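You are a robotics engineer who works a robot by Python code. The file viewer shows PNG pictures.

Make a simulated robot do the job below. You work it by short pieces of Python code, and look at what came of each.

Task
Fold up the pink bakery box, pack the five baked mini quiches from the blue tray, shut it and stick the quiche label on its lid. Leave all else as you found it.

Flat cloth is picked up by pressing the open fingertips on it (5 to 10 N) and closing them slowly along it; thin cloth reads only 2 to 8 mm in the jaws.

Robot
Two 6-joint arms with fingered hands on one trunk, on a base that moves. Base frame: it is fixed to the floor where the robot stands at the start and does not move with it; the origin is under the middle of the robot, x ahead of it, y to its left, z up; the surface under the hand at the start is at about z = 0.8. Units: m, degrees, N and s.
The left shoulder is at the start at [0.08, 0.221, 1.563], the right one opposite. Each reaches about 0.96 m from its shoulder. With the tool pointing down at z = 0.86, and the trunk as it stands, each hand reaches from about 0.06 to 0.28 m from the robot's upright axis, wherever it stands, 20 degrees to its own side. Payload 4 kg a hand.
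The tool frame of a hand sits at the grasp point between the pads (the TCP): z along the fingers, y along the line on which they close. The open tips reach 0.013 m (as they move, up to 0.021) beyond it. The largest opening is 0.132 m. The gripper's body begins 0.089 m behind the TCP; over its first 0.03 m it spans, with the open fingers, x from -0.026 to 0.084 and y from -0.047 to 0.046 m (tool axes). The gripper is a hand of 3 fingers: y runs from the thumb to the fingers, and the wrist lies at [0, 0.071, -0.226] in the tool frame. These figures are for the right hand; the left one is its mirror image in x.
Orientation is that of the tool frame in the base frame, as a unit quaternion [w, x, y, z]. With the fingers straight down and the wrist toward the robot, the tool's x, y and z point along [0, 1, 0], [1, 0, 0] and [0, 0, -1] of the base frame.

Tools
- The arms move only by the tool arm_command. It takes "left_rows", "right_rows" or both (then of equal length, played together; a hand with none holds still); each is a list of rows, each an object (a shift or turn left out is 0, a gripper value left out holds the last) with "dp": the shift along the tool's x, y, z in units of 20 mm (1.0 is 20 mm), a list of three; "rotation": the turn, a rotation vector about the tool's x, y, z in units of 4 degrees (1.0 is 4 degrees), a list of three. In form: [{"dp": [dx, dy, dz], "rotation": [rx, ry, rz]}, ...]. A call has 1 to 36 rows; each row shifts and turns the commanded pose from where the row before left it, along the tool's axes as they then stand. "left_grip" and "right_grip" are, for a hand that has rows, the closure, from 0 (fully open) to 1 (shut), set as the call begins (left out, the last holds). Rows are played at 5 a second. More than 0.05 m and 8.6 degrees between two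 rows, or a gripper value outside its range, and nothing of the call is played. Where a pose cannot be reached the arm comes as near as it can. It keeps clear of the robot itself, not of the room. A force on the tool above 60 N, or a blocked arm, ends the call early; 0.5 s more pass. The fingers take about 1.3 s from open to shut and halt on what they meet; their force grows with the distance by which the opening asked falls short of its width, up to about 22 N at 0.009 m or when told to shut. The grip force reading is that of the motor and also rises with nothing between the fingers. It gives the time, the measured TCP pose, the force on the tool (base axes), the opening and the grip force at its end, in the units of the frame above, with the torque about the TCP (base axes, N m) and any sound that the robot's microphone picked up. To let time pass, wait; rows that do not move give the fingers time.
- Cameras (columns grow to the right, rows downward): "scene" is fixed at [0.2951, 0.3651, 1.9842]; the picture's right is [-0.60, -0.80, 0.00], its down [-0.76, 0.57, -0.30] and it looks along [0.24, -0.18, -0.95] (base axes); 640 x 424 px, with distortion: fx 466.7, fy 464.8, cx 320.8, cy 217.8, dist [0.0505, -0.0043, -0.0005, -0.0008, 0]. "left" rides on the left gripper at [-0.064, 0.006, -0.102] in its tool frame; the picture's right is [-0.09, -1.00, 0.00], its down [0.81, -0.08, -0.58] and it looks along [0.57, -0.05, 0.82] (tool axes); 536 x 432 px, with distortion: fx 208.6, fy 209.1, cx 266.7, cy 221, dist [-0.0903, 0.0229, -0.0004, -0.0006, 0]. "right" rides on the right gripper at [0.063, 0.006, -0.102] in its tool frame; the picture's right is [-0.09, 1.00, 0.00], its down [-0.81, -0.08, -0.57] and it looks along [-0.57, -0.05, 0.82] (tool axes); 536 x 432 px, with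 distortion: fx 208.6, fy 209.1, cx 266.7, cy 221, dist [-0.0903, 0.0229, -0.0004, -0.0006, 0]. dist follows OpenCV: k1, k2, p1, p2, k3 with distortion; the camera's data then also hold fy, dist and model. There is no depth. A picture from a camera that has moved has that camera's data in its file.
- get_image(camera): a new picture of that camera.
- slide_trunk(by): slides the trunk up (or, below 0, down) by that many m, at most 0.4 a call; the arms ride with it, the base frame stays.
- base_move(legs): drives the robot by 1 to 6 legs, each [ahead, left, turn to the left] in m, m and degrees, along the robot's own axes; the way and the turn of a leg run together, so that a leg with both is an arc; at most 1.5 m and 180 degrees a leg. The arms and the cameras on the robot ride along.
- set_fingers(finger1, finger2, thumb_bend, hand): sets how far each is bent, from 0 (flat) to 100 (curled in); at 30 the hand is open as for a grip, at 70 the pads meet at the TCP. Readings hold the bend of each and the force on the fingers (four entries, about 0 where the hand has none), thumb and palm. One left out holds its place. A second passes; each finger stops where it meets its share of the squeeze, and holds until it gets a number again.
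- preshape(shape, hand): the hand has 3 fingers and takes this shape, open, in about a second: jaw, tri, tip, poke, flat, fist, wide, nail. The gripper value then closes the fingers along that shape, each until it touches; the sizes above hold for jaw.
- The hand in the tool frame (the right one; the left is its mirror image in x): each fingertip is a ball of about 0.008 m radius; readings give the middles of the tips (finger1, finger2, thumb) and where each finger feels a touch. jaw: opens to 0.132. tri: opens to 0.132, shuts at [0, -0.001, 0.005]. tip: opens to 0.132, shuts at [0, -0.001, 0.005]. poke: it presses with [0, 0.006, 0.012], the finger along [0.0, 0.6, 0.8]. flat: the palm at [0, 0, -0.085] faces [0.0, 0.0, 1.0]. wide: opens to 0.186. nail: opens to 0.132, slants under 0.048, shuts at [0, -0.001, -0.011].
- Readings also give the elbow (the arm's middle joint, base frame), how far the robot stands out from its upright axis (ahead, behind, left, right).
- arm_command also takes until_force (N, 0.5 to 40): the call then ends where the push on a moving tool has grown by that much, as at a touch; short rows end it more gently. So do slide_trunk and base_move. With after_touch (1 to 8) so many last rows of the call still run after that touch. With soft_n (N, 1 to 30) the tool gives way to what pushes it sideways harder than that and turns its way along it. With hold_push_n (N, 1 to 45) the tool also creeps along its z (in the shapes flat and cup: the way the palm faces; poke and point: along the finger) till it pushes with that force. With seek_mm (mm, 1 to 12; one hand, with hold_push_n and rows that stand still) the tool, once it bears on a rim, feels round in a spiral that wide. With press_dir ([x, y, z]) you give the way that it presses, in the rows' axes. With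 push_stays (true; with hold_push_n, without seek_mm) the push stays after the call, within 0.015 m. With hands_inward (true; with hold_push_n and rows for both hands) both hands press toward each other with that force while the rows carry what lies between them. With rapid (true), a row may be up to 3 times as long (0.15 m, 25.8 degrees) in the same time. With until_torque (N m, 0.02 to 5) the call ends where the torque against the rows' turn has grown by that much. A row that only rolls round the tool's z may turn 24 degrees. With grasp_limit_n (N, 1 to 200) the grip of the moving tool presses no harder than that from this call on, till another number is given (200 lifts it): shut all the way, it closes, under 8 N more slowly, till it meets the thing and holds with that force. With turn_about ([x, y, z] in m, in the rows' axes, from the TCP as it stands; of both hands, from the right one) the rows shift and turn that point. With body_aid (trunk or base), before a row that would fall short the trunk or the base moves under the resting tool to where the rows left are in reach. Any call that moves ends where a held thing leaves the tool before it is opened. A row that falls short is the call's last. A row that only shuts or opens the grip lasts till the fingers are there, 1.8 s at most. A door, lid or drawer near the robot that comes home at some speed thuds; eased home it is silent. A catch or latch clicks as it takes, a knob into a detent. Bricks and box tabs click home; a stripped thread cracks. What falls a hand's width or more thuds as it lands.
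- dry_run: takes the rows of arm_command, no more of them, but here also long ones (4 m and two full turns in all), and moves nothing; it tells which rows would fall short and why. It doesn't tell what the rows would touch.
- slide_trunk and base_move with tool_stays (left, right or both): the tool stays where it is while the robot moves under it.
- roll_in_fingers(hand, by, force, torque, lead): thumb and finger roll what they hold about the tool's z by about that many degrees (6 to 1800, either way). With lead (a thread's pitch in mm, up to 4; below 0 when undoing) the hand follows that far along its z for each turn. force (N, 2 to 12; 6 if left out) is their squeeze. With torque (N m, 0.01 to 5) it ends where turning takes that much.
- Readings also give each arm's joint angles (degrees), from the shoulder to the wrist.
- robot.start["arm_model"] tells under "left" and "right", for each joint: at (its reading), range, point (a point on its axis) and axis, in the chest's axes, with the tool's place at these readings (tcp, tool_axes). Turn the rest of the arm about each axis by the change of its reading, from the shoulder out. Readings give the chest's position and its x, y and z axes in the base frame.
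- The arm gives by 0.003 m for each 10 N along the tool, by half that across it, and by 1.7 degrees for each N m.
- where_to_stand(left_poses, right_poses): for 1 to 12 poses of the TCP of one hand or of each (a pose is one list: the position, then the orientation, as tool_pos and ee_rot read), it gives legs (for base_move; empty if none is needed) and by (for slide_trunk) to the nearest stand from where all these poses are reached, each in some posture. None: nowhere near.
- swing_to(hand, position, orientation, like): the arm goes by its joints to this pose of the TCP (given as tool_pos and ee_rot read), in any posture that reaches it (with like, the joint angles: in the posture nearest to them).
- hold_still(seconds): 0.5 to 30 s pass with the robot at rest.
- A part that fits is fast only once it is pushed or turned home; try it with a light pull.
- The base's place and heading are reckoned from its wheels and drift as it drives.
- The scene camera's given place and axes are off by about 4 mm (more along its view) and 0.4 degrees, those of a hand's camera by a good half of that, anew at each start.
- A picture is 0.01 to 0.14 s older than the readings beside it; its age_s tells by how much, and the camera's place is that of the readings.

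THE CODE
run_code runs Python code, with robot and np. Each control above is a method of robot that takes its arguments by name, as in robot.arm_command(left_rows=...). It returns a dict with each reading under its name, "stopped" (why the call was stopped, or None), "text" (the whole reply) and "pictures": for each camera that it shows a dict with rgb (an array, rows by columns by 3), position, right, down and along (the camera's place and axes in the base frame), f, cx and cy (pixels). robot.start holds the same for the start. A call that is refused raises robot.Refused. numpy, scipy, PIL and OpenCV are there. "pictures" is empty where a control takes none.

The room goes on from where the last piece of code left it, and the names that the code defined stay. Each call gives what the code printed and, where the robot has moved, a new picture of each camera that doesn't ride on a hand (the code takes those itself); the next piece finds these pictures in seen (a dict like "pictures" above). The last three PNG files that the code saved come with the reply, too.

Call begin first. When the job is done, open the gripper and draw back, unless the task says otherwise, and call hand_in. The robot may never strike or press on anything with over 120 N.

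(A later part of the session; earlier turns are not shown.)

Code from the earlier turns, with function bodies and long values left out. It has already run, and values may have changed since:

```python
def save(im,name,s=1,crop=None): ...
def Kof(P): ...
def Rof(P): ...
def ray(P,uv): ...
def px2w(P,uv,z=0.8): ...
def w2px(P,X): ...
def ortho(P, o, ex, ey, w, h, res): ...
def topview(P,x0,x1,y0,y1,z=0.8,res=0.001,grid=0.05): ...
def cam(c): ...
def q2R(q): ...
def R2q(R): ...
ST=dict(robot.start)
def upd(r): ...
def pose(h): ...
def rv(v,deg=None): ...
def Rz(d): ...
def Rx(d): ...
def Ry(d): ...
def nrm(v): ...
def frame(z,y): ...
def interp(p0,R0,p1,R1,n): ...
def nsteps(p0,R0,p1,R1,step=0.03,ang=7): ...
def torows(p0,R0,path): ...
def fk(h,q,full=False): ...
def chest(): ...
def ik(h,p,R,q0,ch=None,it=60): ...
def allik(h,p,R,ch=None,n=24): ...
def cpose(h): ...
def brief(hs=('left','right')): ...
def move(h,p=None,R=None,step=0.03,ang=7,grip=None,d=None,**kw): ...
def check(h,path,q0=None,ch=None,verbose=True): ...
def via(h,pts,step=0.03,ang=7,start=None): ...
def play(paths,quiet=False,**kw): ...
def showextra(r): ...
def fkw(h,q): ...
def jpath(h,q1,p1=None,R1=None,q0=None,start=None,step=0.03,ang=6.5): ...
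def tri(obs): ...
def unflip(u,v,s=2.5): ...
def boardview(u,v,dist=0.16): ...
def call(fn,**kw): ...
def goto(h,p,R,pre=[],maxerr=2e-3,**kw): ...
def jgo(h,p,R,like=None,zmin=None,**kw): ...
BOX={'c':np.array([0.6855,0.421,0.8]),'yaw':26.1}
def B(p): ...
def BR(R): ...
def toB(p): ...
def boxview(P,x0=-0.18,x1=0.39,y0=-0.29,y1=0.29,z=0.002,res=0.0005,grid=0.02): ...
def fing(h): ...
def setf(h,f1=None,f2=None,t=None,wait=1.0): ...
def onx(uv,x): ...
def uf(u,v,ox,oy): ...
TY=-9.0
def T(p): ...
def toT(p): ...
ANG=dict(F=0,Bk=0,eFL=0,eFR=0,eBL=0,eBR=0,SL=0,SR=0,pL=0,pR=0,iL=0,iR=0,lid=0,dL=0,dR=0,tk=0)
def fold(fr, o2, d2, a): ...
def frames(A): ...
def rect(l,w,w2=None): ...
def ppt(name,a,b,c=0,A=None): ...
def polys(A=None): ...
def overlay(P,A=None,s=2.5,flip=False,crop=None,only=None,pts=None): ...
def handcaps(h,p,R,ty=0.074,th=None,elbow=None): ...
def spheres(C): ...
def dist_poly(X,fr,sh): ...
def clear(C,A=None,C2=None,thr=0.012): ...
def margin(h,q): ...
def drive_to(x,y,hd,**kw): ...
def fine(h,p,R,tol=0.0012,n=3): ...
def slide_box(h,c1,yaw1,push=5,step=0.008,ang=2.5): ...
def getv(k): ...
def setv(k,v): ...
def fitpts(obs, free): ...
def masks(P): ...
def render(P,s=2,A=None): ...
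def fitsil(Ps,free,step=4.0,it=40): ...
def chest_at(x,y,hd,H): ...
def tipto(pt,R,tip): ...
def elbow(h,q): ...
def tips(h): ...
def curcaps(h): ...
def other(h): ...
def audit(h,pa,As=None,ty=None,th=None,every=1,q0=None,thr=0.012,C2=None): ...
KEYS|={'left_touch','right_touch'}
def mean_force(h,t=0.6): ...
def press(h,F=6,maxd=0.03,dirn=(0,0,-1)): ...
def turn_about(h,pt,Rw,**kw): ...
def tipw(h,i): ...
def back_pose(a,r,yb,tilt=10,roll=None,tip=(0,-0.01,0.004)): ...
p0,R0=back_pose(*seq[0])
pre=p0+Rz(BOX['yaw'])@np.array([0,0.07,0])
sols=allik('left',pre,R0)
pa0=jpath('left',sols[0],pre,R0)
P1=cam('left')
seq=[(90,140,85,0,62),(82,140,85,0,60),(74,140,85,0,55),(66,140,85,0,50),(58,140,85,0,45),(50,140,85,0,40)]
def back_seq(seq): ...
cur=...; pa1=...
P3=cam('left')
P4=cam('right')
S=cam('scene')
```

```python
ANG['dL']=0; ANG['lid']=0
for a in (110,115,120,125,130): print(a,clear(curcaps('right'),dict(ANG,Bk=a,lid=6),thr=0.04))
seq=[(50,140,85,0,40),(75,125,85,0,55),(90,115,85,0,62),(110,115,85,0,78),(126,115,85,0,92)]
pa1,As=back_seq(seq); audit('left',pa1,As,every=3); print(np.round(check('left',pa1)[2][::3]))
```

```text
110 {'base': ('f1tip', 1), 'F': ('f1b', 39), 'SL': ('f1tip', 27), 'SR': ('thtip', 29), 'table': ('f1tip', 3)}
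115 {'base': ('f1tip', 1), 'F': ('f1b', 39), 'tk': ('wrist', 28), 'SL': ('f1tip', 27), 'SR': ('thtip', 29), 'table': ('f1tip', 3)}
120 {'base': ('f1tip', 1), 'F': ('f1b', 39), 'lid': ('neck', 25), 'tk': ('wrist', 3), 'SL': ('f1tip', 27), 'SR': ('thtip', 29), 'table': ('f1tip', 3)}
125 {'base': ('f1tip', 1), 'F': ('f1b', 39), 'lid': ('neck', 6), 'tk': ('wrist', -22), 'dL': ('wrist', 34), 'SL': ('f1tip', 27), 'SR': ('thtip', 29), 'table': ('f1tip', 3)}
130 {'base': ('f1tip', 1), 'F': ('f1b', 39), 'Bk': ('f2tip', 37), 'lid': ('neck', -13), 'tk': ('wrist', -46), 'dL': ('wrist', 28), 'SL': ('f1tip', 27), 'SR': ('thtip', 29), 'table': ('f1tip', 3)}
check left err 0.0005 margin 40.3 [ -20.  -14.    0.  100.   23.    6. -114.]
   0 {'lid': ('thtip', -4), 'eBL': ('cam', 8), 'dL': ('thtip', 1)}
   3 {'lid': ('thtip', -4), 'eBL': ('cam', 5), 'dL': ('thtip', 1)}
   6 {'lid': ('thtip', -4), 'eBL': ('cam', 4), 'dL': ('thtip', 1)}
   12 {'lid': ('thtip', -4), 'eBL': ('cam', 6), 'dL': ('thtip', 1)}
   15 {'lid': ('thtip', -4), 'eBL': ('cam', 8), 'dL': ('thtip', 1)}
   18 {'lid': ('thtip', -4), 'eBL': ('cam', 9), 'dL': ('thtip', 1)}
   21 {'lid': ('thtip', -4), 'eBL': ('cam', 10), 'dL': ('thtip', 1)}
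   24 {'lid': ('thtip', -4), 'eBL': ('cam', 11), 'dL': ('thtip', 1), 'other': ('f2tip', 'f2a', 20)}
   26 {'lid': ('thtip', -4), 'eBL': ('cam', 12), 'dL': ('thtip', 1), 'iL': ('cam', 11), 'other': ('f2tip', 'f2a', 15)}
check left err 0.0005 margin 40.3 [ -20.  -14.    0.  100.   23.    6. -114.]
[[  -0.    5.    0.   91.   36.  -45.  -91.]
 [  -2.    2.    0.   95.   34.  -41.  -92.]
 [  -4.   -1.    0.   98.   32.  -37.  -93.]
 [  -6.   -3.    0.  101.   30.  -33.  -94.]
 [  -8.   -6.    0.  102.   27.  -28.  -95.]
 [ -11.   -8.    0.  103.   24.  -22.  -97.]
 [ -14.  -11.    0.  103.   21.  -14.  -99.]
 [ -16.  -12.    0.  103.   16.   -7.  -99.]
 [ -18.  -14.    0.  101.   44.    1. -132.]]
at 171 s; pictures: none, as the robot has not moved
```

```python
move('right',d=[0,0,0.015])
RH=BR(Rx(3.3)@Ry(-42)@frame([0,0,-1],[0,1,0])); PH=B([-0.058,0,0.02])
goto('right',PH+[0,0,0.008],RH); press('right',10)
for a in (120,125,130): print(a,clear(curcaps('right'),dict(ANG,Bk=a,lid=6),thr=0.03))
def back_pose(a,r,yb,tilt=10,roll=None,sw=0,tip=(0,-0.01,0.004)):
    A=dict(ANG); A['Bk']=a
    pt=ppt('Bk',r,yb,-9,A); ro=a if roll is None else roll
    n=np.array([-np.sin(np.radians(ro)),0,np.cos(np.radians(ro))]); t=np.radians(tilt)
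    z=np.array([0,-np.cos(t),0])-n*np.sin(t); R=BR(rv(n,-sw)@frame(z,n))
    return tipto(B(pt),R,tip),R
for sw in (-25,25):
    seq=[(50,140,85,0,40,0),(75,125,85,0,55,sw*.5),(90,115,85,0,65,sw),(110,115,85,0,85,sw),(128,115,85,0,100,sw)]
    pa1,As=back_seq(seq); audit('left',pa1,As,every=4); print(np.round(check('left',pa1)[2][::4]))
```

```text
t=172.4 stop=None
 R p=[0.6493, 0.4348, 0.8275] F=[0.5, 0.0, -0.5] w=0.1308 gf=0.1 q=[-15, -6, 0, 113, -29, -67, -91]
t=173.4 stop=None
 R p=[0.6152, 0.4164, 0.8287] F=[-0.6, -0.1, 0.0] w=0.1308 gf=0.0 q=[-11, -15, 0, 118, -27, -57, -90]
  !! stopped in row 7 (right hand): the force on the tool changed by as much as was asked; the commanded pose now lies on the row's line, as far along as the tool got
t=179.4 stop=None
 R p=[0.6158, 0.4164, 0.8178] F=[-0.2, 0.7, 10.2] w=0.1322 gf=0.1 q=[-11, -15, 0, 116, -28, -54, -88]
 B: [-0.0561 -0.0011  0.0178] [4.3, 0.0, 0.0, 0.0, 6.0, 0.0]
120 {'base': ('f1tip', 0), 'F': ('f1tip', 8), 'eFL': ('f1tip', 29), 'SL': ('f1tip', 29), 'SR': ('thtip', 27), 'table': ('f1tip', 2)}
125 {'base': ('f1tip', 0), 'F': ('f1tip', 8), 'eFL': ('f1tip', 29), 'SL': ('f1tip', 29), 'SR': ('thtip', 27), 'table': ('f1tip', 2)}
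130 {'base': ('f1tip', 0), 'F': ('f1tip', 8), 'tk': ('wrist', 17), 'eFL': ('f1tip', 29), 'SL': ('f1tip', 29), 'SR': ('thtip', 27), 'table': ('f1tip', 2)}
check left err 0.0002 margin 50.9 [-21.  -4.   0.  71.   3.  49. -85.]
   0 {'lid': ('thtip', -4), 'eBL': ('cam', 5), 'dL': ('thtip', 1)}
   4 {'lid': ('thtip', -4), 'eBL': ('cam', -5), 'dL': ('thtip', 1)}
   8 {'lid': ('thtip', -4), 'eBL': ('cam', -2), 'dL': ('thtip', 1)}
   12 {'lid': ('thtip', -4), 'eBL': ('palm', -7), 'dL': ('thtip', 1), 'SL': ('cam', 3), 'pL': ('cam', 8), 'table': ('cam', 5)}
   16 {'lid': ('thtip', -4), 'eBL': ('palm', -12), 'dL': ('thtip', 0), 'SL': ('cam', -9), 'pL': ('cam', 3), 'iL': ('wrist', -11), 'table': ('wrist', -18)}
   20 {'lid': ('thtip', -4), 'eBL': ('palm', -12), 'dL': ('thtip', 0), 'SL': ('cam', -17), 'pL': ('cam', -1), 'iL': ('wrist', -27), 'table': ('wrist', -42)}
   24 {'lid': ('thtip', -4), 'eBL': ('palm', -11), 'dL': ('thtip', 0), 'SL': ('cam', -20), 'pL': ('cam', -2), 'iL': ('wrist', -34), 'table': ('wrist', -58)}
   26 {'lid': ('thtip', -4), 'eBL': ('palm', -11), 'dL': ('thtip', 0), 'SL': ('cam', -15), 'pL': ('neck', -4), 'iL': ('neck', -39), 'table': ('wrist', -57), 'other': ('f2tip', 'f2b', 22)}
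check left err 0.0002 margin 50.9 [-21.  -4.   0.  71.   3.  49. -85.]
[[ -1.   5.   0.  91.  36. -43. -90.]
 [ -5.  -1.   0.  95.  33. -31. -88.]
 [ -9.  -5.   0.  96.  31. -17. -87.]
 [-16.  -7.   0.  90.  30.   7. -85.]
 [-19.  -7.   0.  84.  18.  21. -79.]
 [-20.  -6.   0.  79.  11.  33. -80.]
 [-20.  -5.   0.  74.   6.  43. -83.]]
check left err 0.0001 margin 32.7 [-26. -14.   0. 113. -32. -25. -82.]
   0 {'lid': ('thtip', -4), 'eBL': ('cam', 11), 'dL': ('thtip', 1)}
   4 {'lid': ('thtip', -4), 'dL': ('thtip', 2)}
   12 {'lid': ('thtip', -4), 'dL': ('f1a', -4)}
   16 {'lid': ('thtip', -4), 'dL': ('f1a', -7)}
   24 {'lid': ('thtip', -4), 'dL': ('f1a', -9)}
   26 {'lid': ('thtip', -4), 'dL': ('f1a', -10), 'other': ('f2tip', 'f2b', 27)}
check left err 0.0001 margin 32.7 [-26. -14.   0. 113. -32. -25. -82.]
[[  -0.    6.    0.   91.   36.  -46.  -92.]
 [  -1.    4.    0.   97.   32.  -48.  -96.]
 [  -4.    2.    0.  102.   27.  -50.  -99.]
 [  -7.    1.    0.  107.   19.  -55. -103.]
 [ -12.   -3.    0.  112.   10.  -49. -104.]
 [ -17.   -8.    0.  114.   -1.  -38. -101.]
 [ -23.  -12.    0.  114.  -19.  -29.  -91.]]
at 179 s; pictures: scene
```

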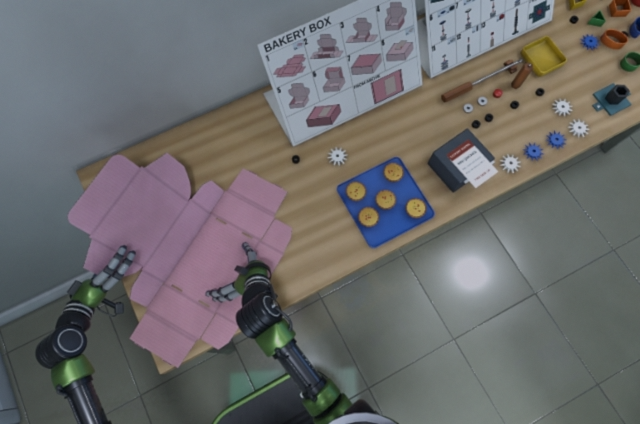

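```python
seq=[(50,140,85,0,40,0),(75,125,85,0,68,12),(90,115,85,0,86,22),(110,115,85,0,106,24),(127,115,85,0,122,24)]
pa1,As=back_seq(seq); ok=audit('left',pa1,As,every=4); print(np.round(check('left',pa1)[2][::4]))
if ok:
    for s0,s1 in zip(seq[:-1],seq[1:]):
        pa1,As=back_seq([s0,s1]); r=play({'left':pa1},quiet=True); f=mean_force('left',0.6); ANG['Bk']=s1[0]
        print(s1[0],f,ST['left_finger forces'],toB(tipw('left',2)),ST['right_finger forces'])
        if r['stopped']: break
    P3=cam('left'); P4=cam('right'); S=cam('scene')
    save(overlay(P3,s=2),'a.png'); save(overlay(P4,flip=True,s=2),'b.png');save(overlay(S,s=3,crop=(40,120,340,424)),'c.png')
```

```text
check left err 0.0002 margin 35.3 [ -29.  -16.    0.  107. -100.  -17.  -30.]
   0 {'lid': ('thtip', -4), 'eBL': ('cam', 10), 'dL': ('thtip', 1)}
   4 {'lid': ('thtip', -4), 'dL': ('thtip', 1)}
   8 {'lid': ('thtip', -4), 'dL': ('thtip', 2)}
   16 {'lid': ('thtip', -4), 'dL': ('palm', 0)}
   20 {'lid': ('thtip', -4), 'dL': ('palm', -1)}
   26 {'lid': ('thtip', -4), 'dL': ('palm', -1), 'other': ('f2tip', 'f2tip', 22)}
check left err 0.0002 margin 35.3 [ -29.  -16.    0.  107. -100.  -17.  -30.]
[[  -0.    5.    0.   91.   36.  -45.  -93.]
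 [  -2.    2.    0.   97.   32.  -42. -101.]
 [  -5.   -1.    0.  103.   25.  -39. -107.]
 [ -10.   -4.    0.  108.   12.  -35. -109.]
 [ -16.   -8.    0.  111.   -3.  -27. -105.]
 [ -21.  -12.    0.  112.  -29.  -19.  -89.]
 [ -27.  -15.    0.  109.  -75.  -15.  -50.]]
75 [ 1.2  0.3 -0.1] [0.1, 0.0, 0.0, 0.1, 1.0, 0.1] [0.1145 0.0873 0.1223] [4.5, 0.0, 0.1, 0.0, 6.1, 0.1]
90 [1.2 0.9 1.4] [0.1, 0.0, 0.0, 0.0, 1.5, 0.0] [0.0816 0.0851 0.1163] [5.5, 0.1, 0.0, 0.1, 5.5, 0.1]
110 [ 1.1 -0.1  0.1] [0.0, 0.1, 0.0, 0.1, 1.4, 0.0] [0.0415 0.0861 0.1116] [5.1, 0.0, 0.0, 0.0, 5.9, 0.0]
127 [ 1.3 -0.1  1.5] [0.1, 0.1, 0.0, 0.1, 1.6, 0.0] [0.013  0.0871 0.0986] [4.5, 0.1, 0.2, 0.0, 5.5, 0.0]
at 190 s; pictures: scene, a.png, b.png, c.png
```

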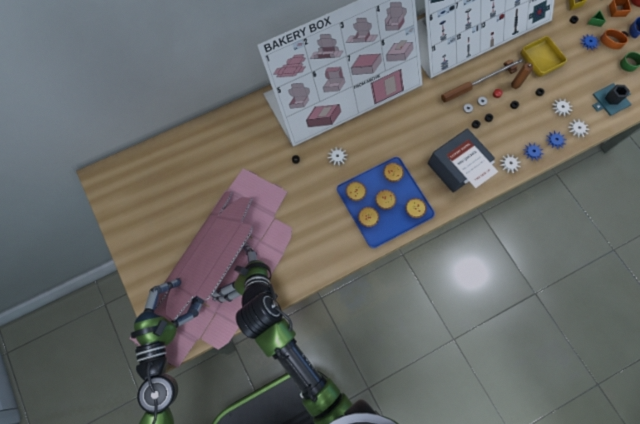

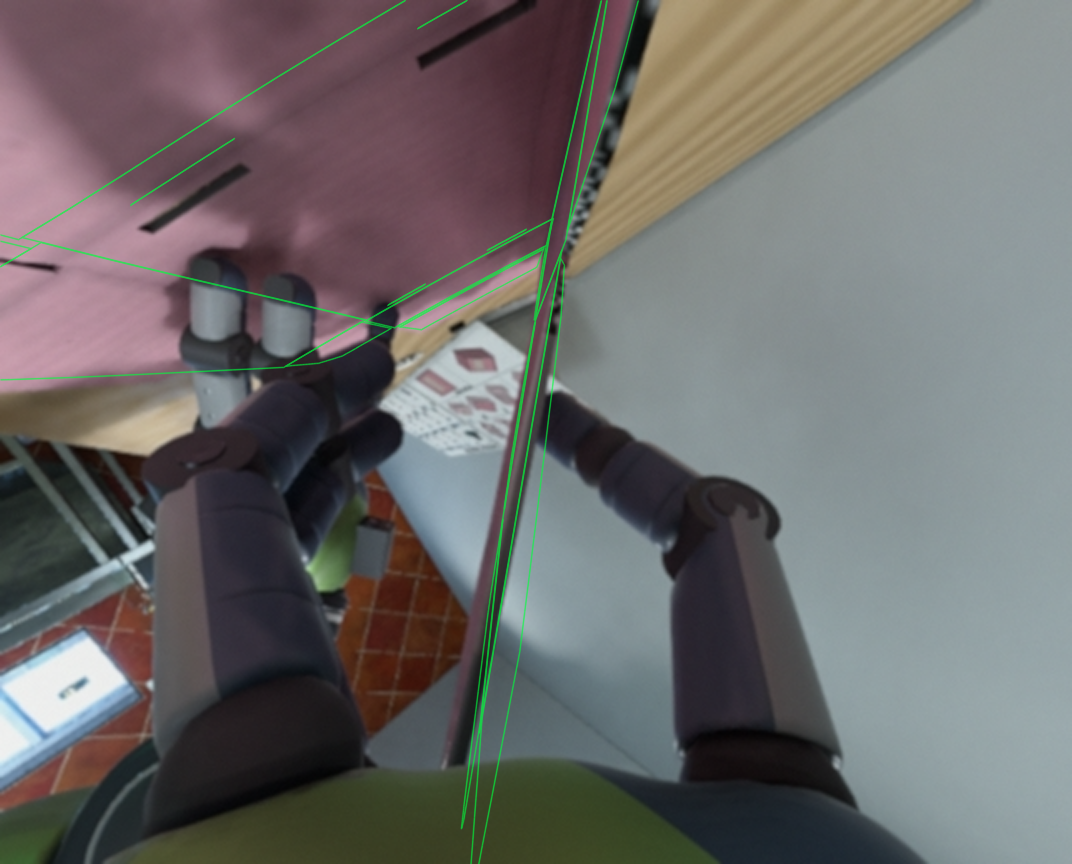

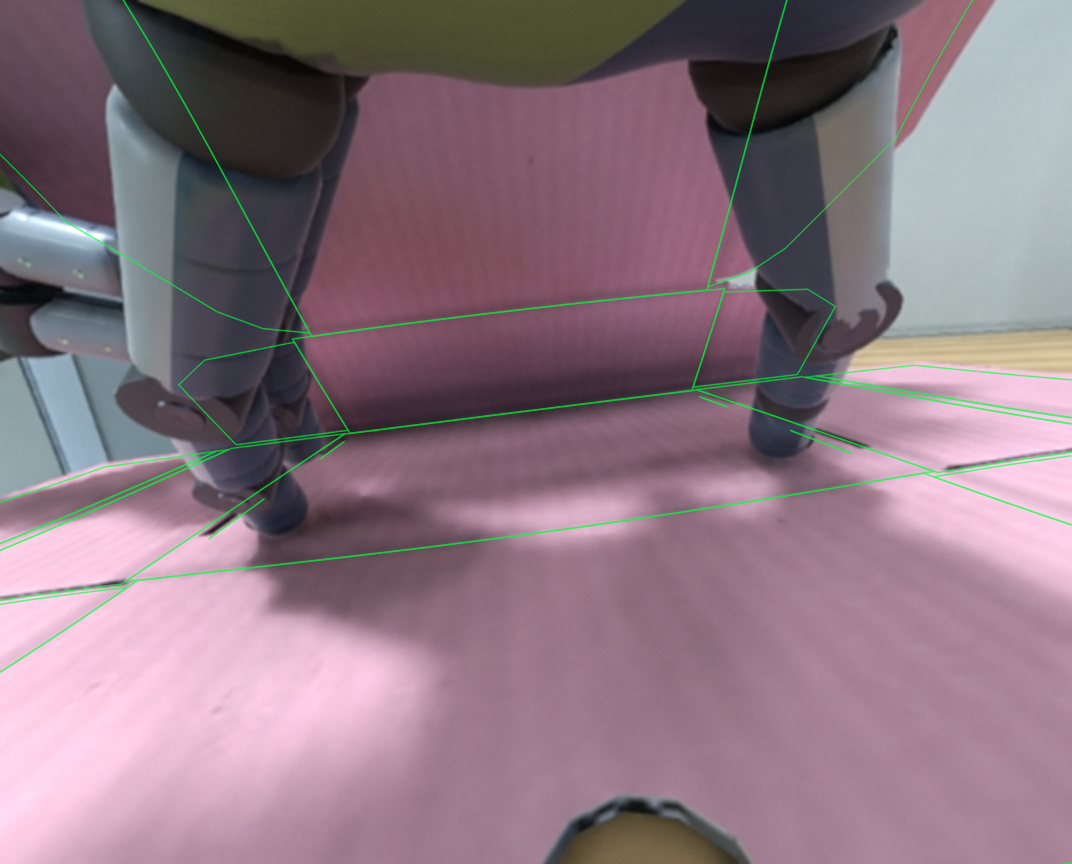

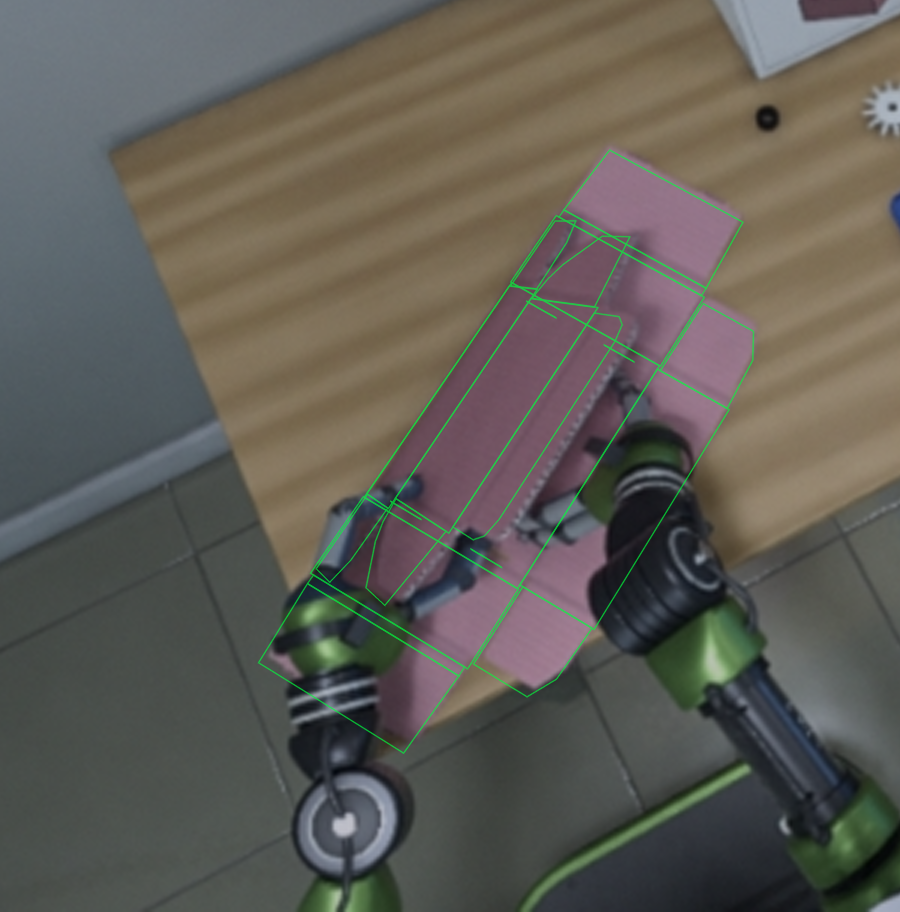

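```python
seq=[(127,115,85,0,122,24),(110,115,85,0,106,24),(98,115,85,0,95,24),(90,115,85,0,88,24),(84,115,85,0,82,24),(78,115,85,0,76,24),(72,115,85,0,70,24)]
for s0,s1 in zip(seq[:-1],seq[1:]):
    pa1,As=back_seq([s0,s1]); r=play({'left':pa1},quiet=True); f=mean_force('left',0.6); cur=s1
    print(s1[0],f,ST['left_finger forces'],toB(tipw('left',2)))
    if r['stopped'] or ST['left_finger forces'][4]<0.15: break
ANG['Bk']=cur[0]+3
P3=cam('left'); P4=cam('right'); S=cam('scene')
fitsil([P3,P4],['Bk','lid'])
save(overlay(P3,s=2),'a.png'); save(overlay(P4,flip=True,s=2),'b.png');save(overlay(S,s=3,crop=(40,120,340,424)),'c.png')
```

```text
110 [-0.2 -0.3 -0.1] [0.0, 0.0, 0.0, 0.0, 0.5, 0.0] [0.0418 0.086  0.1104]
98 [-0.8 -0.2 -0.2] [0.0, 0.1, 0.0, 0.0, 0.2, 0.1] [0.065  0.086  0.1159]
90 [0.5 0.4 0.8] [0.0, 0.1, 0.0, 0.1, 0.1, 0.0] [0.0786 0.0869 0.1195]
{'Bk': 106.1, 'lid': -34.6} 15187 T: [ 0.1914 -0.219   0.    ]
at 196 s; pictures: scene, a.png, b.png, c.png
```

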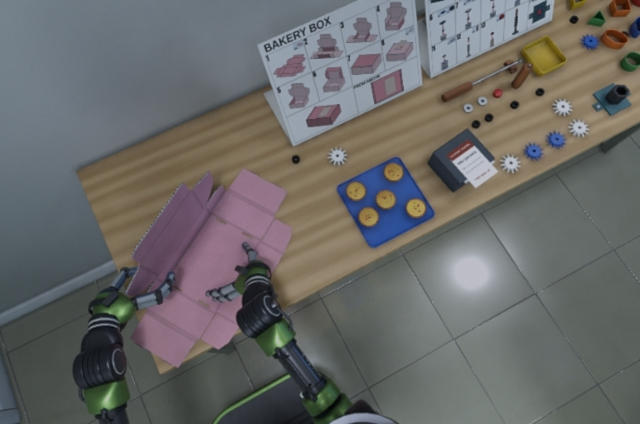

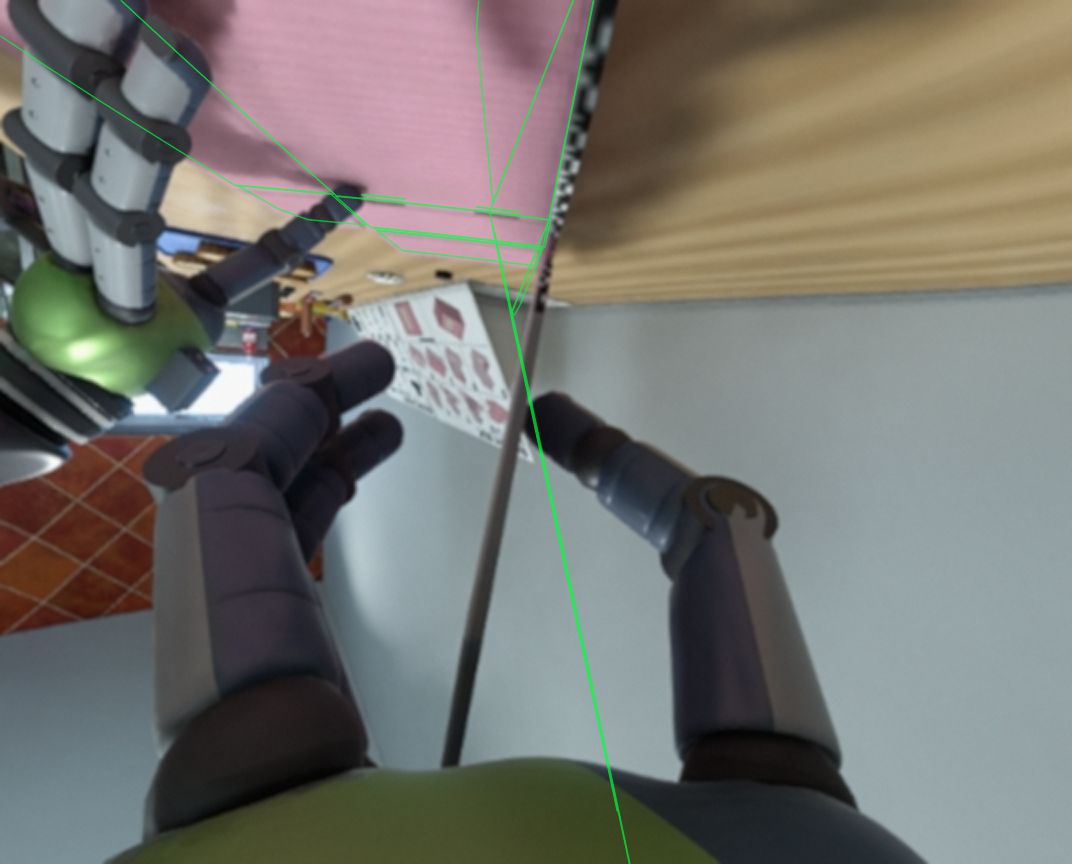

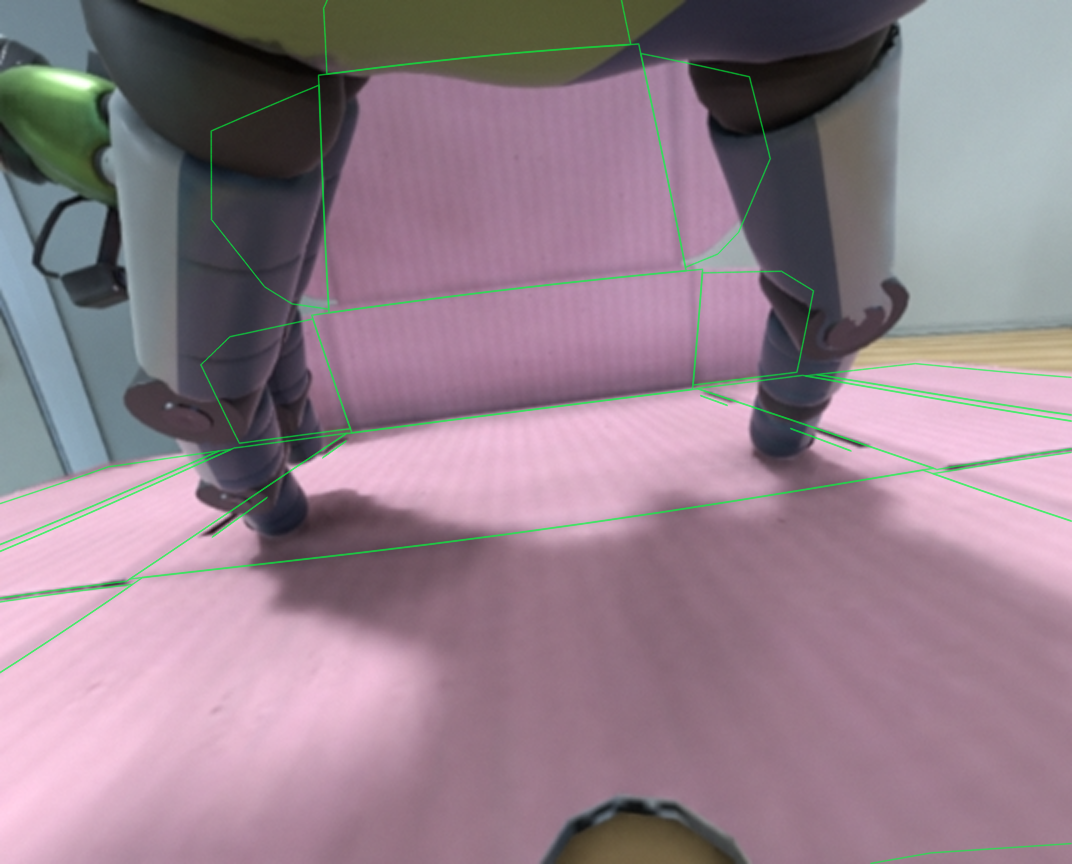

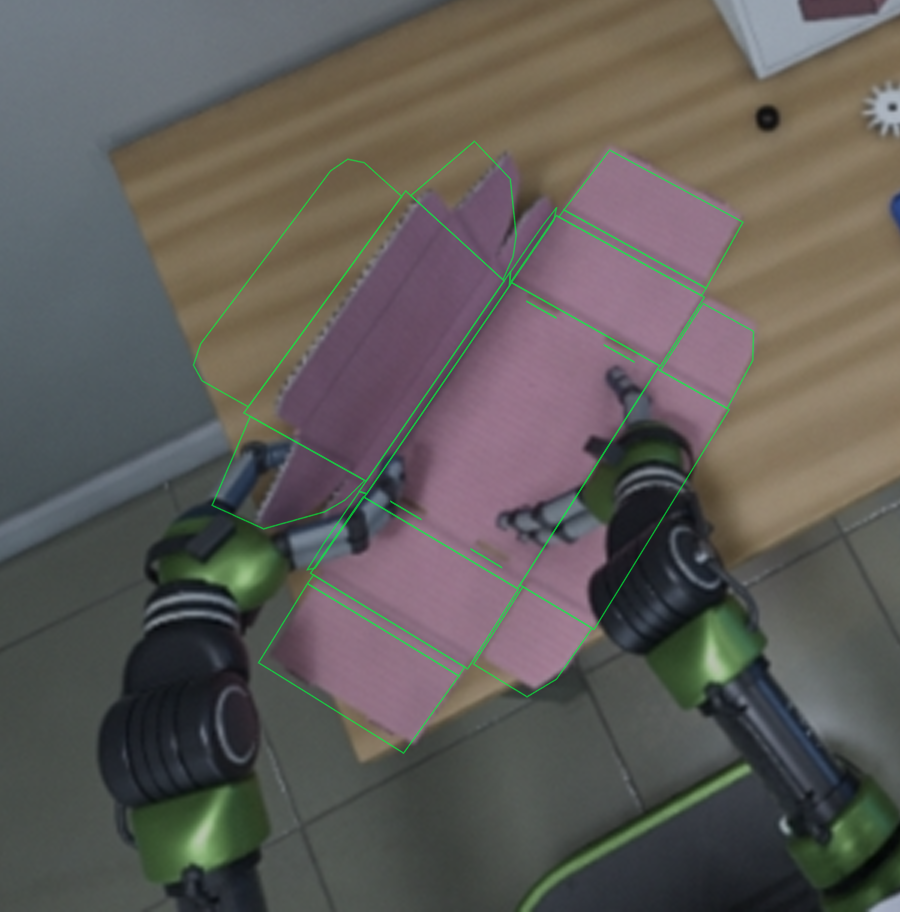

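```python
ANG['Bk']=93; ANG['lid']=0
def grip(h,g,n=4,**kw):
    r=upd(robot.arm_command(**{h+'_rows':[{'dp':[0,0,0]}]*n,h+'_grip':float(g)},**kw)); showextra(r); brief([h]); fing(h); return r
move('left',*back_pose(93,115,80,0,93,24))
grip('left',1.0,grasp_limit_n=10)
move('right',d=[0,0,0.03])
def TR(R): return Rz(TY)@R
r=goto('right',T([-0.02,-0.36,0.17]),TR(Rz(40)@Ry(-25)@frame([0,0,-1],[0,1,0])))
P4=cam('right'); save(overlay(P4,flip=True,s=2),'b.png')
def carry_path(h,c1,yaw1,step=0.01,ang=2.5,dz=0):
    p0,R0=pose(h); pb=toB(p0); Rb0=Rz(-BOX['yaw'])@R0; c0=BOX['c'].copy(); y0=BOX['yaw']
    n=int(max(np.linalg.norm(c1-c0)/step,abs(yaw1-y0)/ang))+1; pa=[]
    for i in range(1,n+1):
        s=i/n; Rw=Rz(y0+(yaw1-y0)*s); pa.append((c0+(c1-c0)*s+Rw@pb+[0,0,dz*min(1,i/3)],Rw@Rb0))
    return pa
pa=carry_path('left',T([0.045,-0.12,0]),-9); print(np.round(check('left',pa)[2][::3]))
```

```text
t=196.4 stop=None
 L p=[0.6975, 0.5447, 0.9168] F=[1.3, 0.6, 1.1] w=0.0407 gf=0.3 q=[-15, -6, 0, 111, -2, -31, -106]
  !! left_mean force: [0.06, -0.11, 0.08] | right_mean force: [0.0, 0.24, 10.61]
t=197.8 stop=None
 L p=[0.6977, 0.5445, 0.9166] F=[0.9, -0.7, 0.0] w=0.0246 gf=0.1 q=[-15, -6, 0, 111, -2, -31, -106]
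left jaw [56.0, 55.0, 70.0] [[-0.0124, 0.0323, 0.0057], [0.0116, 0.0321, 0.005], [0.0006, -0.0101, 0.0039]] forces [0.0, 0.0, 0.0, 0.1, 0.2, 0.1] w 0.0246
t=198.8 stop=None
 R p=[0.6171, 0.4126, 0.846] F=[0.4, -0.5, 1.2] w=0.1319 gf=0.1 q=[-10, -14, 0, 120, -26, -59, -92]
NOT MOVED: path fails 0.08205538477067709 0.0
check left err 0.0025 margin 0.0 [  10.   -5.    0.  110.   63.  -64. -172.]
[[ -13.   -6.    0.  111.    6.  -31. -114.]
 [  -8.   -7.    0.  111.   24.  -34. -132.]
 [  -3.   -8.    0.  112.   38.  -39. -146.]
 [   1.   -7.    0.  112.   48.  -45. -157.]
 [   5.   -7.    0.  111.   55.  -52. -164.]
 [   8.   -6.    0.  110.   61.  -59. -170.]]
at 199 s; pictures: scene, b.png
```

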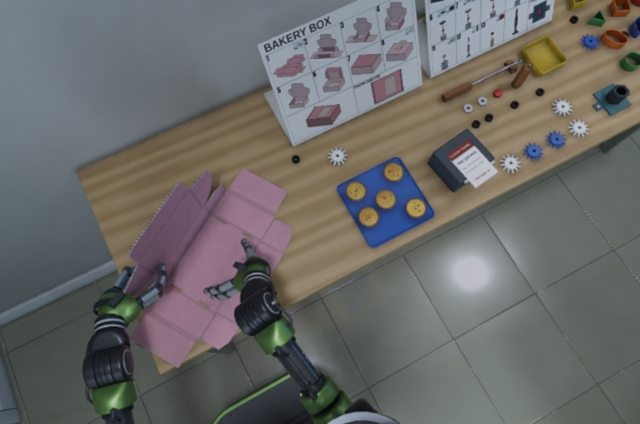

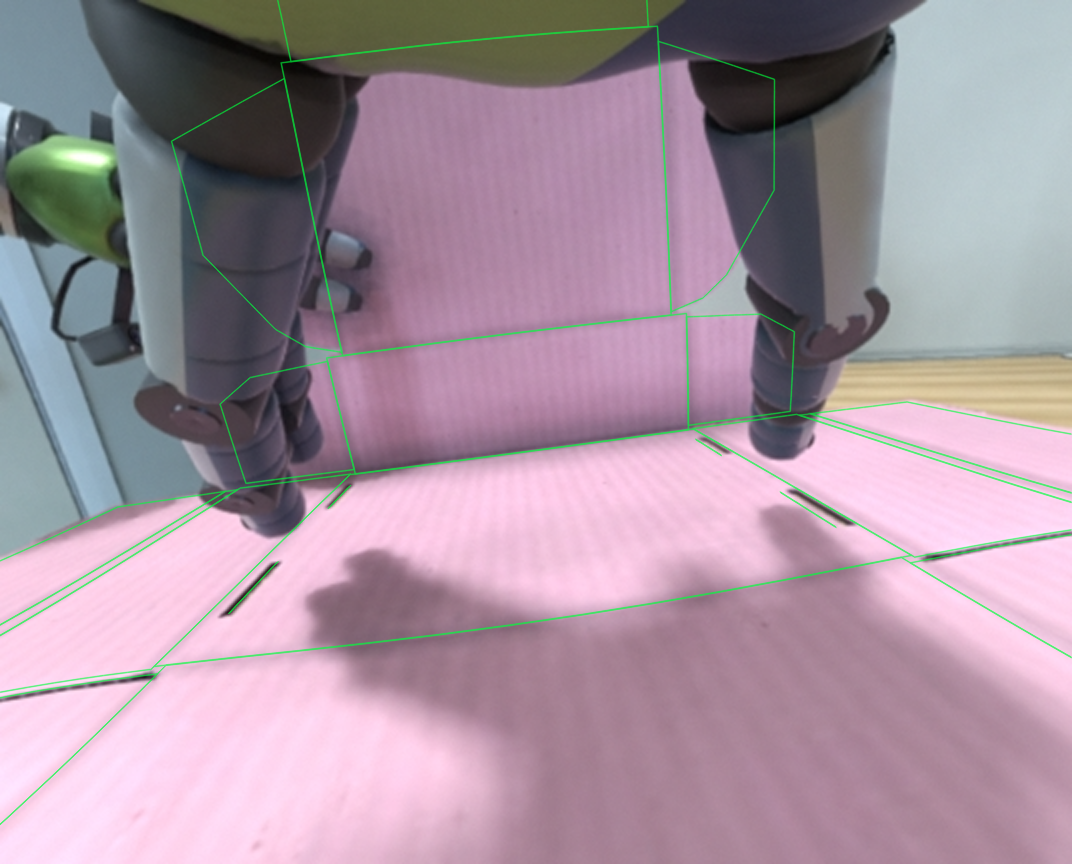

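```python
KEYS|={'left_mean force','right_mean force'}
mean_force('left',1.0); fing('left'); brief()
def carry_from(p0,R0,c1,yaw1,step=0.01,ang=2.5):
    pb=toB(p0); Rb0=Rz(-BOX['yaw'])@R0; c0=BOX['c'].copy(); y0=BOX['yaw']
    n=int(max(np.linalg.norm(c1-c0)/step,abs(yaw1-y0)/ang))+1; pa=[]
    for i in range(1,n+1):
        s=i/n; Rw=Rz(y0+(yaw1-y0)*s); pa.append((c0+(c1-c0)*s+Rw@pb,Rw@Rb0))
    return pa
for sw in (24,15,8):
    p,R=back_pose(93,125,80,0,93,sw); pa=via('left',[(p,R)])+carry_from(p,R,T([0.045,-0.12,0]),-9); check('left',pa)
for p,R in [(T([0.02,-0.42,0.14]),TR(Rz(40)@Ry(-40)@frame([0,0,-1],[0,1,0]))),(T([0.05,-0.42,0.14]),TR(Rz(60)@Ry(-35)@frame([0,0,-1],[0,1,0])))]:
    audit('right',via('right',[(pose('right')[0]+[0,0,0.05],None),(p,R)]))
```

```text
left jaw [70.0, 70.0, 71.0] [[-0.0119, 0.0078, 0.0053], [0.0123, 0.0069, 0.0051], [0.0002, -0.0078, 0.0036]] forces [4.4, 4.3, 0.1, 0.1, 8.7, 0.1] w 0.0006
t=200.2 stop=None
 L p=[0.6982, 0.5457, 0.9159] F=[-0.5, -0.2, -0.4] w=0.0006 gf=10.3 q=[-15, -6, 0, 111, -2, -31, -106]
 R p=[0.6173, 0.4125, 0.8458] F=[0.5, -0.5, 0.9] w=0.1319 gf=0.0 q=[-10, -14, 0, 120, -26, -59, -92]
check left err 0.0002 margin 0.6 [  10.   -5.    0.  111.   63.  -65. -171.]
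check left err 0.0192 margin 0.0 [  12.   -5.    0.  106.   74.  -64. -172.]
check left err 0.0375 margin 0.0 [  13.   -5.    0.  101.   82.  -63. -172.]
check right err 0.0000 margin 3.8 [  38.  -23.    0.  143.   22.  -70. -151.]
check right err 0.0000 margin 7.0 [  36.  -10.    0.  135.   31.  -83. -165.]
at 200 s; pictures: scene
```

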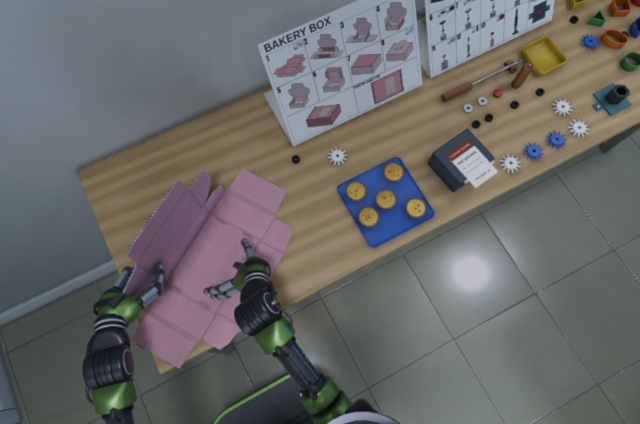

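```python
move('right',d=[0,-0.03,0.05])
t=T([-0.46,-0.115,0]); r=drive_to(t[0],t[1],-9,tool_stays='left')
r=call('slide_trunk',by=0.06,tool_stays='left')
pa=via('right',[(T([0.0,-0.42,0.17]),TR(Rz(55)@Ry(-35)@frame([0,0,-1],[0,1,0])))])
if audit('right',pa): play({'right':pa})
pa=carry_path('left',T([0.045,-0.12,0]),-9); check('left',pa)
P4=cam('right'); save(overlay(P4,flip=True,s=2),'b.png')
```

```text
t=201.1 stop=None
 R p=[0.616, 0.3857, 0.8918] F=[0.5, 0.0, -0.3] w=0.1319 gf=0.1 q=[-4, -13, 0, 127, -19, -65, -101]
t=203.8 stop=None
 L p=[0.6983, 0.547, 0.9159] F=[-0.3, 0.5, 0.8] w=0.0002 gf=10.0 q=[-12, 7, 0, 96, 4, -30, -112]
 R p=[0.5276, 0.4003, 0.892] F=[-0.4, 0.2, 0.1] w=0.1319 gf=0.1 q=[-5, -13, 0, 127, -19, -65, -101]
 base [0.0369, 0.6422, -9.0] chest [0.0377, 0.6462, 1.3339]
t=205.4 stop=None
 L p=[0.6983, 0.5468, 0.9159] F=[-0.1, 0.3, 1.0] w=0.0002 gf=10.2 q=[-12, 6, 0, 87, 7, -20, -115]
 R p=[0.5281, 0.4007, 0.9516] F=[0.2, -0.4, -0.2] w=0.1319 gf=0.2 q=[-4, -13, 0, 127, -19, -65, -101]
 base [0.0369, 0.6422, -9.0] chest [0.0383, 0.6467, 1.3936]
check right err 0.0000 margin 12.6 [  31.   -9.    0.  129.   24.  -74. -159.]
t=207.8 stop=None
 R p=[0.4448, 0.2716, 0.9681] F=[-0.5, -0.7, -1.2] w=0.1319 gf=0.0 q=[32, -10, 0, 129, 25, -74, -160]
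check left err 0.0649 margin 0.0 [   9.    8.    0.   84.   69.  -58. -172.]
at 208 s; pictures: scene, b.png
```

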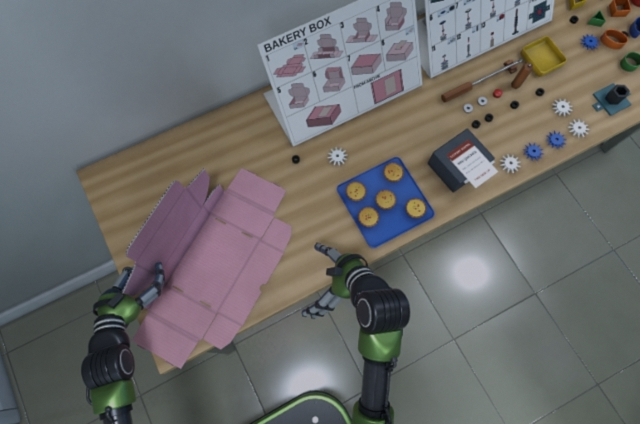

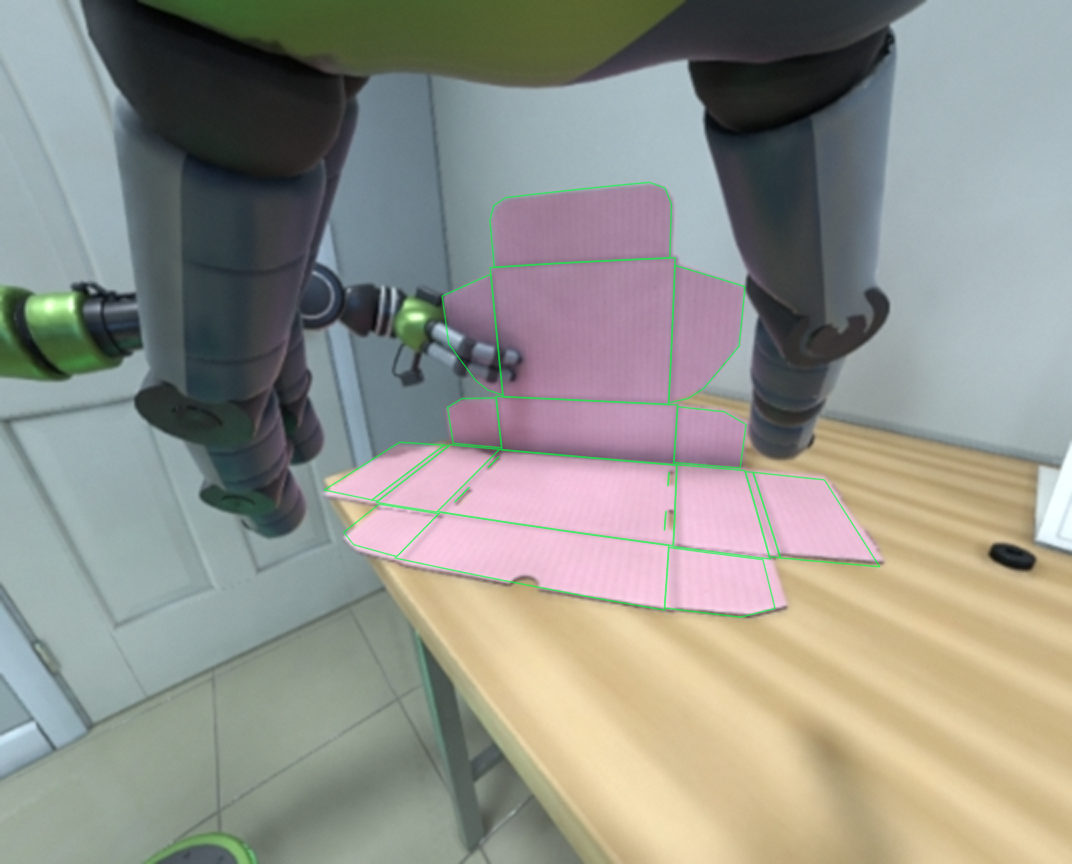

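```python
cp,cR=chest()
for dh in (-10,-16,-22):
    ch=(cp,Rz(dh)@cR); q,e=ik('left',*pose('left'),ST['left_joint angles'],ch); print(dh,np.round(q),e); check('left',pa,q0=q,ch=ch)
for dy in (0.1,0.18):
    ch=(cp+Rz(TY)@[0,dy,0],cR); q,e=ik('left',*pose('left'),ST['left_joint angles'],ch); print(dy,np.round(q),e); check('left',pa,q0=q,ch=ch)
print(np.round(check('left',pa)[2][::2]))
```

```text
-10 [  -0.    1.    0.   93.   11.  -21. -119.] 7.840600824726164e-06
check left err 0.0655 margin 0.0 [  22.    3.    0.   91.   69.  -61. -172.]
-16 [   7.   -3.    0.   97.   14.  -21. -123.] 1.812690295141308e-05
check left err 0.0689 margin 0.0 [  30.    0.    0.   94.   69.  -63. -172.]
-22 [  15.   -6.    0.  100.   19.  -22. -128.] 7.7058084844398e-05
check left err 0.0740 margin 0.0 [  39.   -2.    0.   96.   70.  -66. -172.]
0.1 [-24.  12.   0.  80. -28. -20. -79.] 7.358154054720785e-05
check left err 0.0259 margin 0.0 [  -5.    7.    0.   85.   64.  -45. -172.]
0.18 [-32.  18.   0.  71. -48. -24. -57.] 1.011913727889432e-06
check left err 0.0000 margin 2.3 [ -15.    9.    0.   82.   58.  -36. -170.]
check left err 0.0649 margin 0.0 [   9.    8.    0.   84.   69.  -58. -172.]
[[ -10.    6.    0.   86.   16.  -20. -125.]
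 [  -7.    6.    0.   87.   31.  -23. -141.]
 [  -5.    6.    0.   87.   42.  -27. -152.]
 [  -2.    6.    0.   87.   50.  -31. -161.]
 [   0.    6.    0.   87.   56.  -36. -168.]
 [   2.    6.    0.   87.   60.  -41. -172.]
 [   4.    6.    0.   86.   63.  -46. -172.]
 [   6.    7.    0.   86.   66.  -50. -172.]
 [   8.    8.    0.   85.   68.  -55. -172.]]
at 208 s; pictures: none, as the robot has not moved
```

```python
r=call('slide_trunk',by=-0.07,tool_stays='left')
t=T([-0.44,0.045,0]); r=drive_to(t[0],t[1],-9,tool_stays='left')
pa=carry_path('left',T([0.045,-0.12,0]),-9); w,m,Q=check('left',pa)
if m>2:
    play({'left':pa}); BOX['c']=T([0.045,-0.12,0]); BOX['yaw']=-9
P4=cam('right'); S=cam('scene'); save(overlay(P4,flip=True,s=2),'b.png');save(overlay(S,s=3,crop=(40,120,340,424)),'c.png')
```

```text
t=209.5 stop=None
 L p=[0.6985, 0.5471, 0.9164] F=[0.5, 0.6, -1.1] w=0.0002 gf=10.2 q=[-12, 7, 0, 98, 4, -31, -112]
 R p=[0.4446, 0.2736, 0.8985] F=[-0.8, 0.0, -0.2] w=0.1319 gf=0.1 q=[32, -10, 0, 129, 25, -74, -160]
 base [0.0369, 0.6422, -9.0] chest [0.0388, 0.6465, 1.3252]
t=213.6 stop=None
 L p=[0.6998, 0.5487, 0.9162] F=[-0.2, 0.0, 0.0] w=0.0002 gf=10.0 q=[-32, 13, 0, 89, -33, -34, -75]
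 R p=[0.4923, 0.4322, 0.8989] F=[-0.2, 0.1, 0.4] w=0.1319 gf=0.0 q=[32, -10, 0, 129, 25, -74, -160]
 base [0.0855, 0.8061, -8.4] chest [0.0861, 0.8049, 1.3248]
check left err 0.0000 margin 16.0 [ -14.    6.    0.   98.   48.  -45. -156.]
t=217.7 stop=None
 L p=[0.6242, 0.6344, 0.9159] F=[0.0, 0.0, -0.4] w=0.0002 gf=9.9 q=[-14, 6, 0, 99, 47, -44, -156]
at 218 s; pictures: scene, b.png, c.png
```

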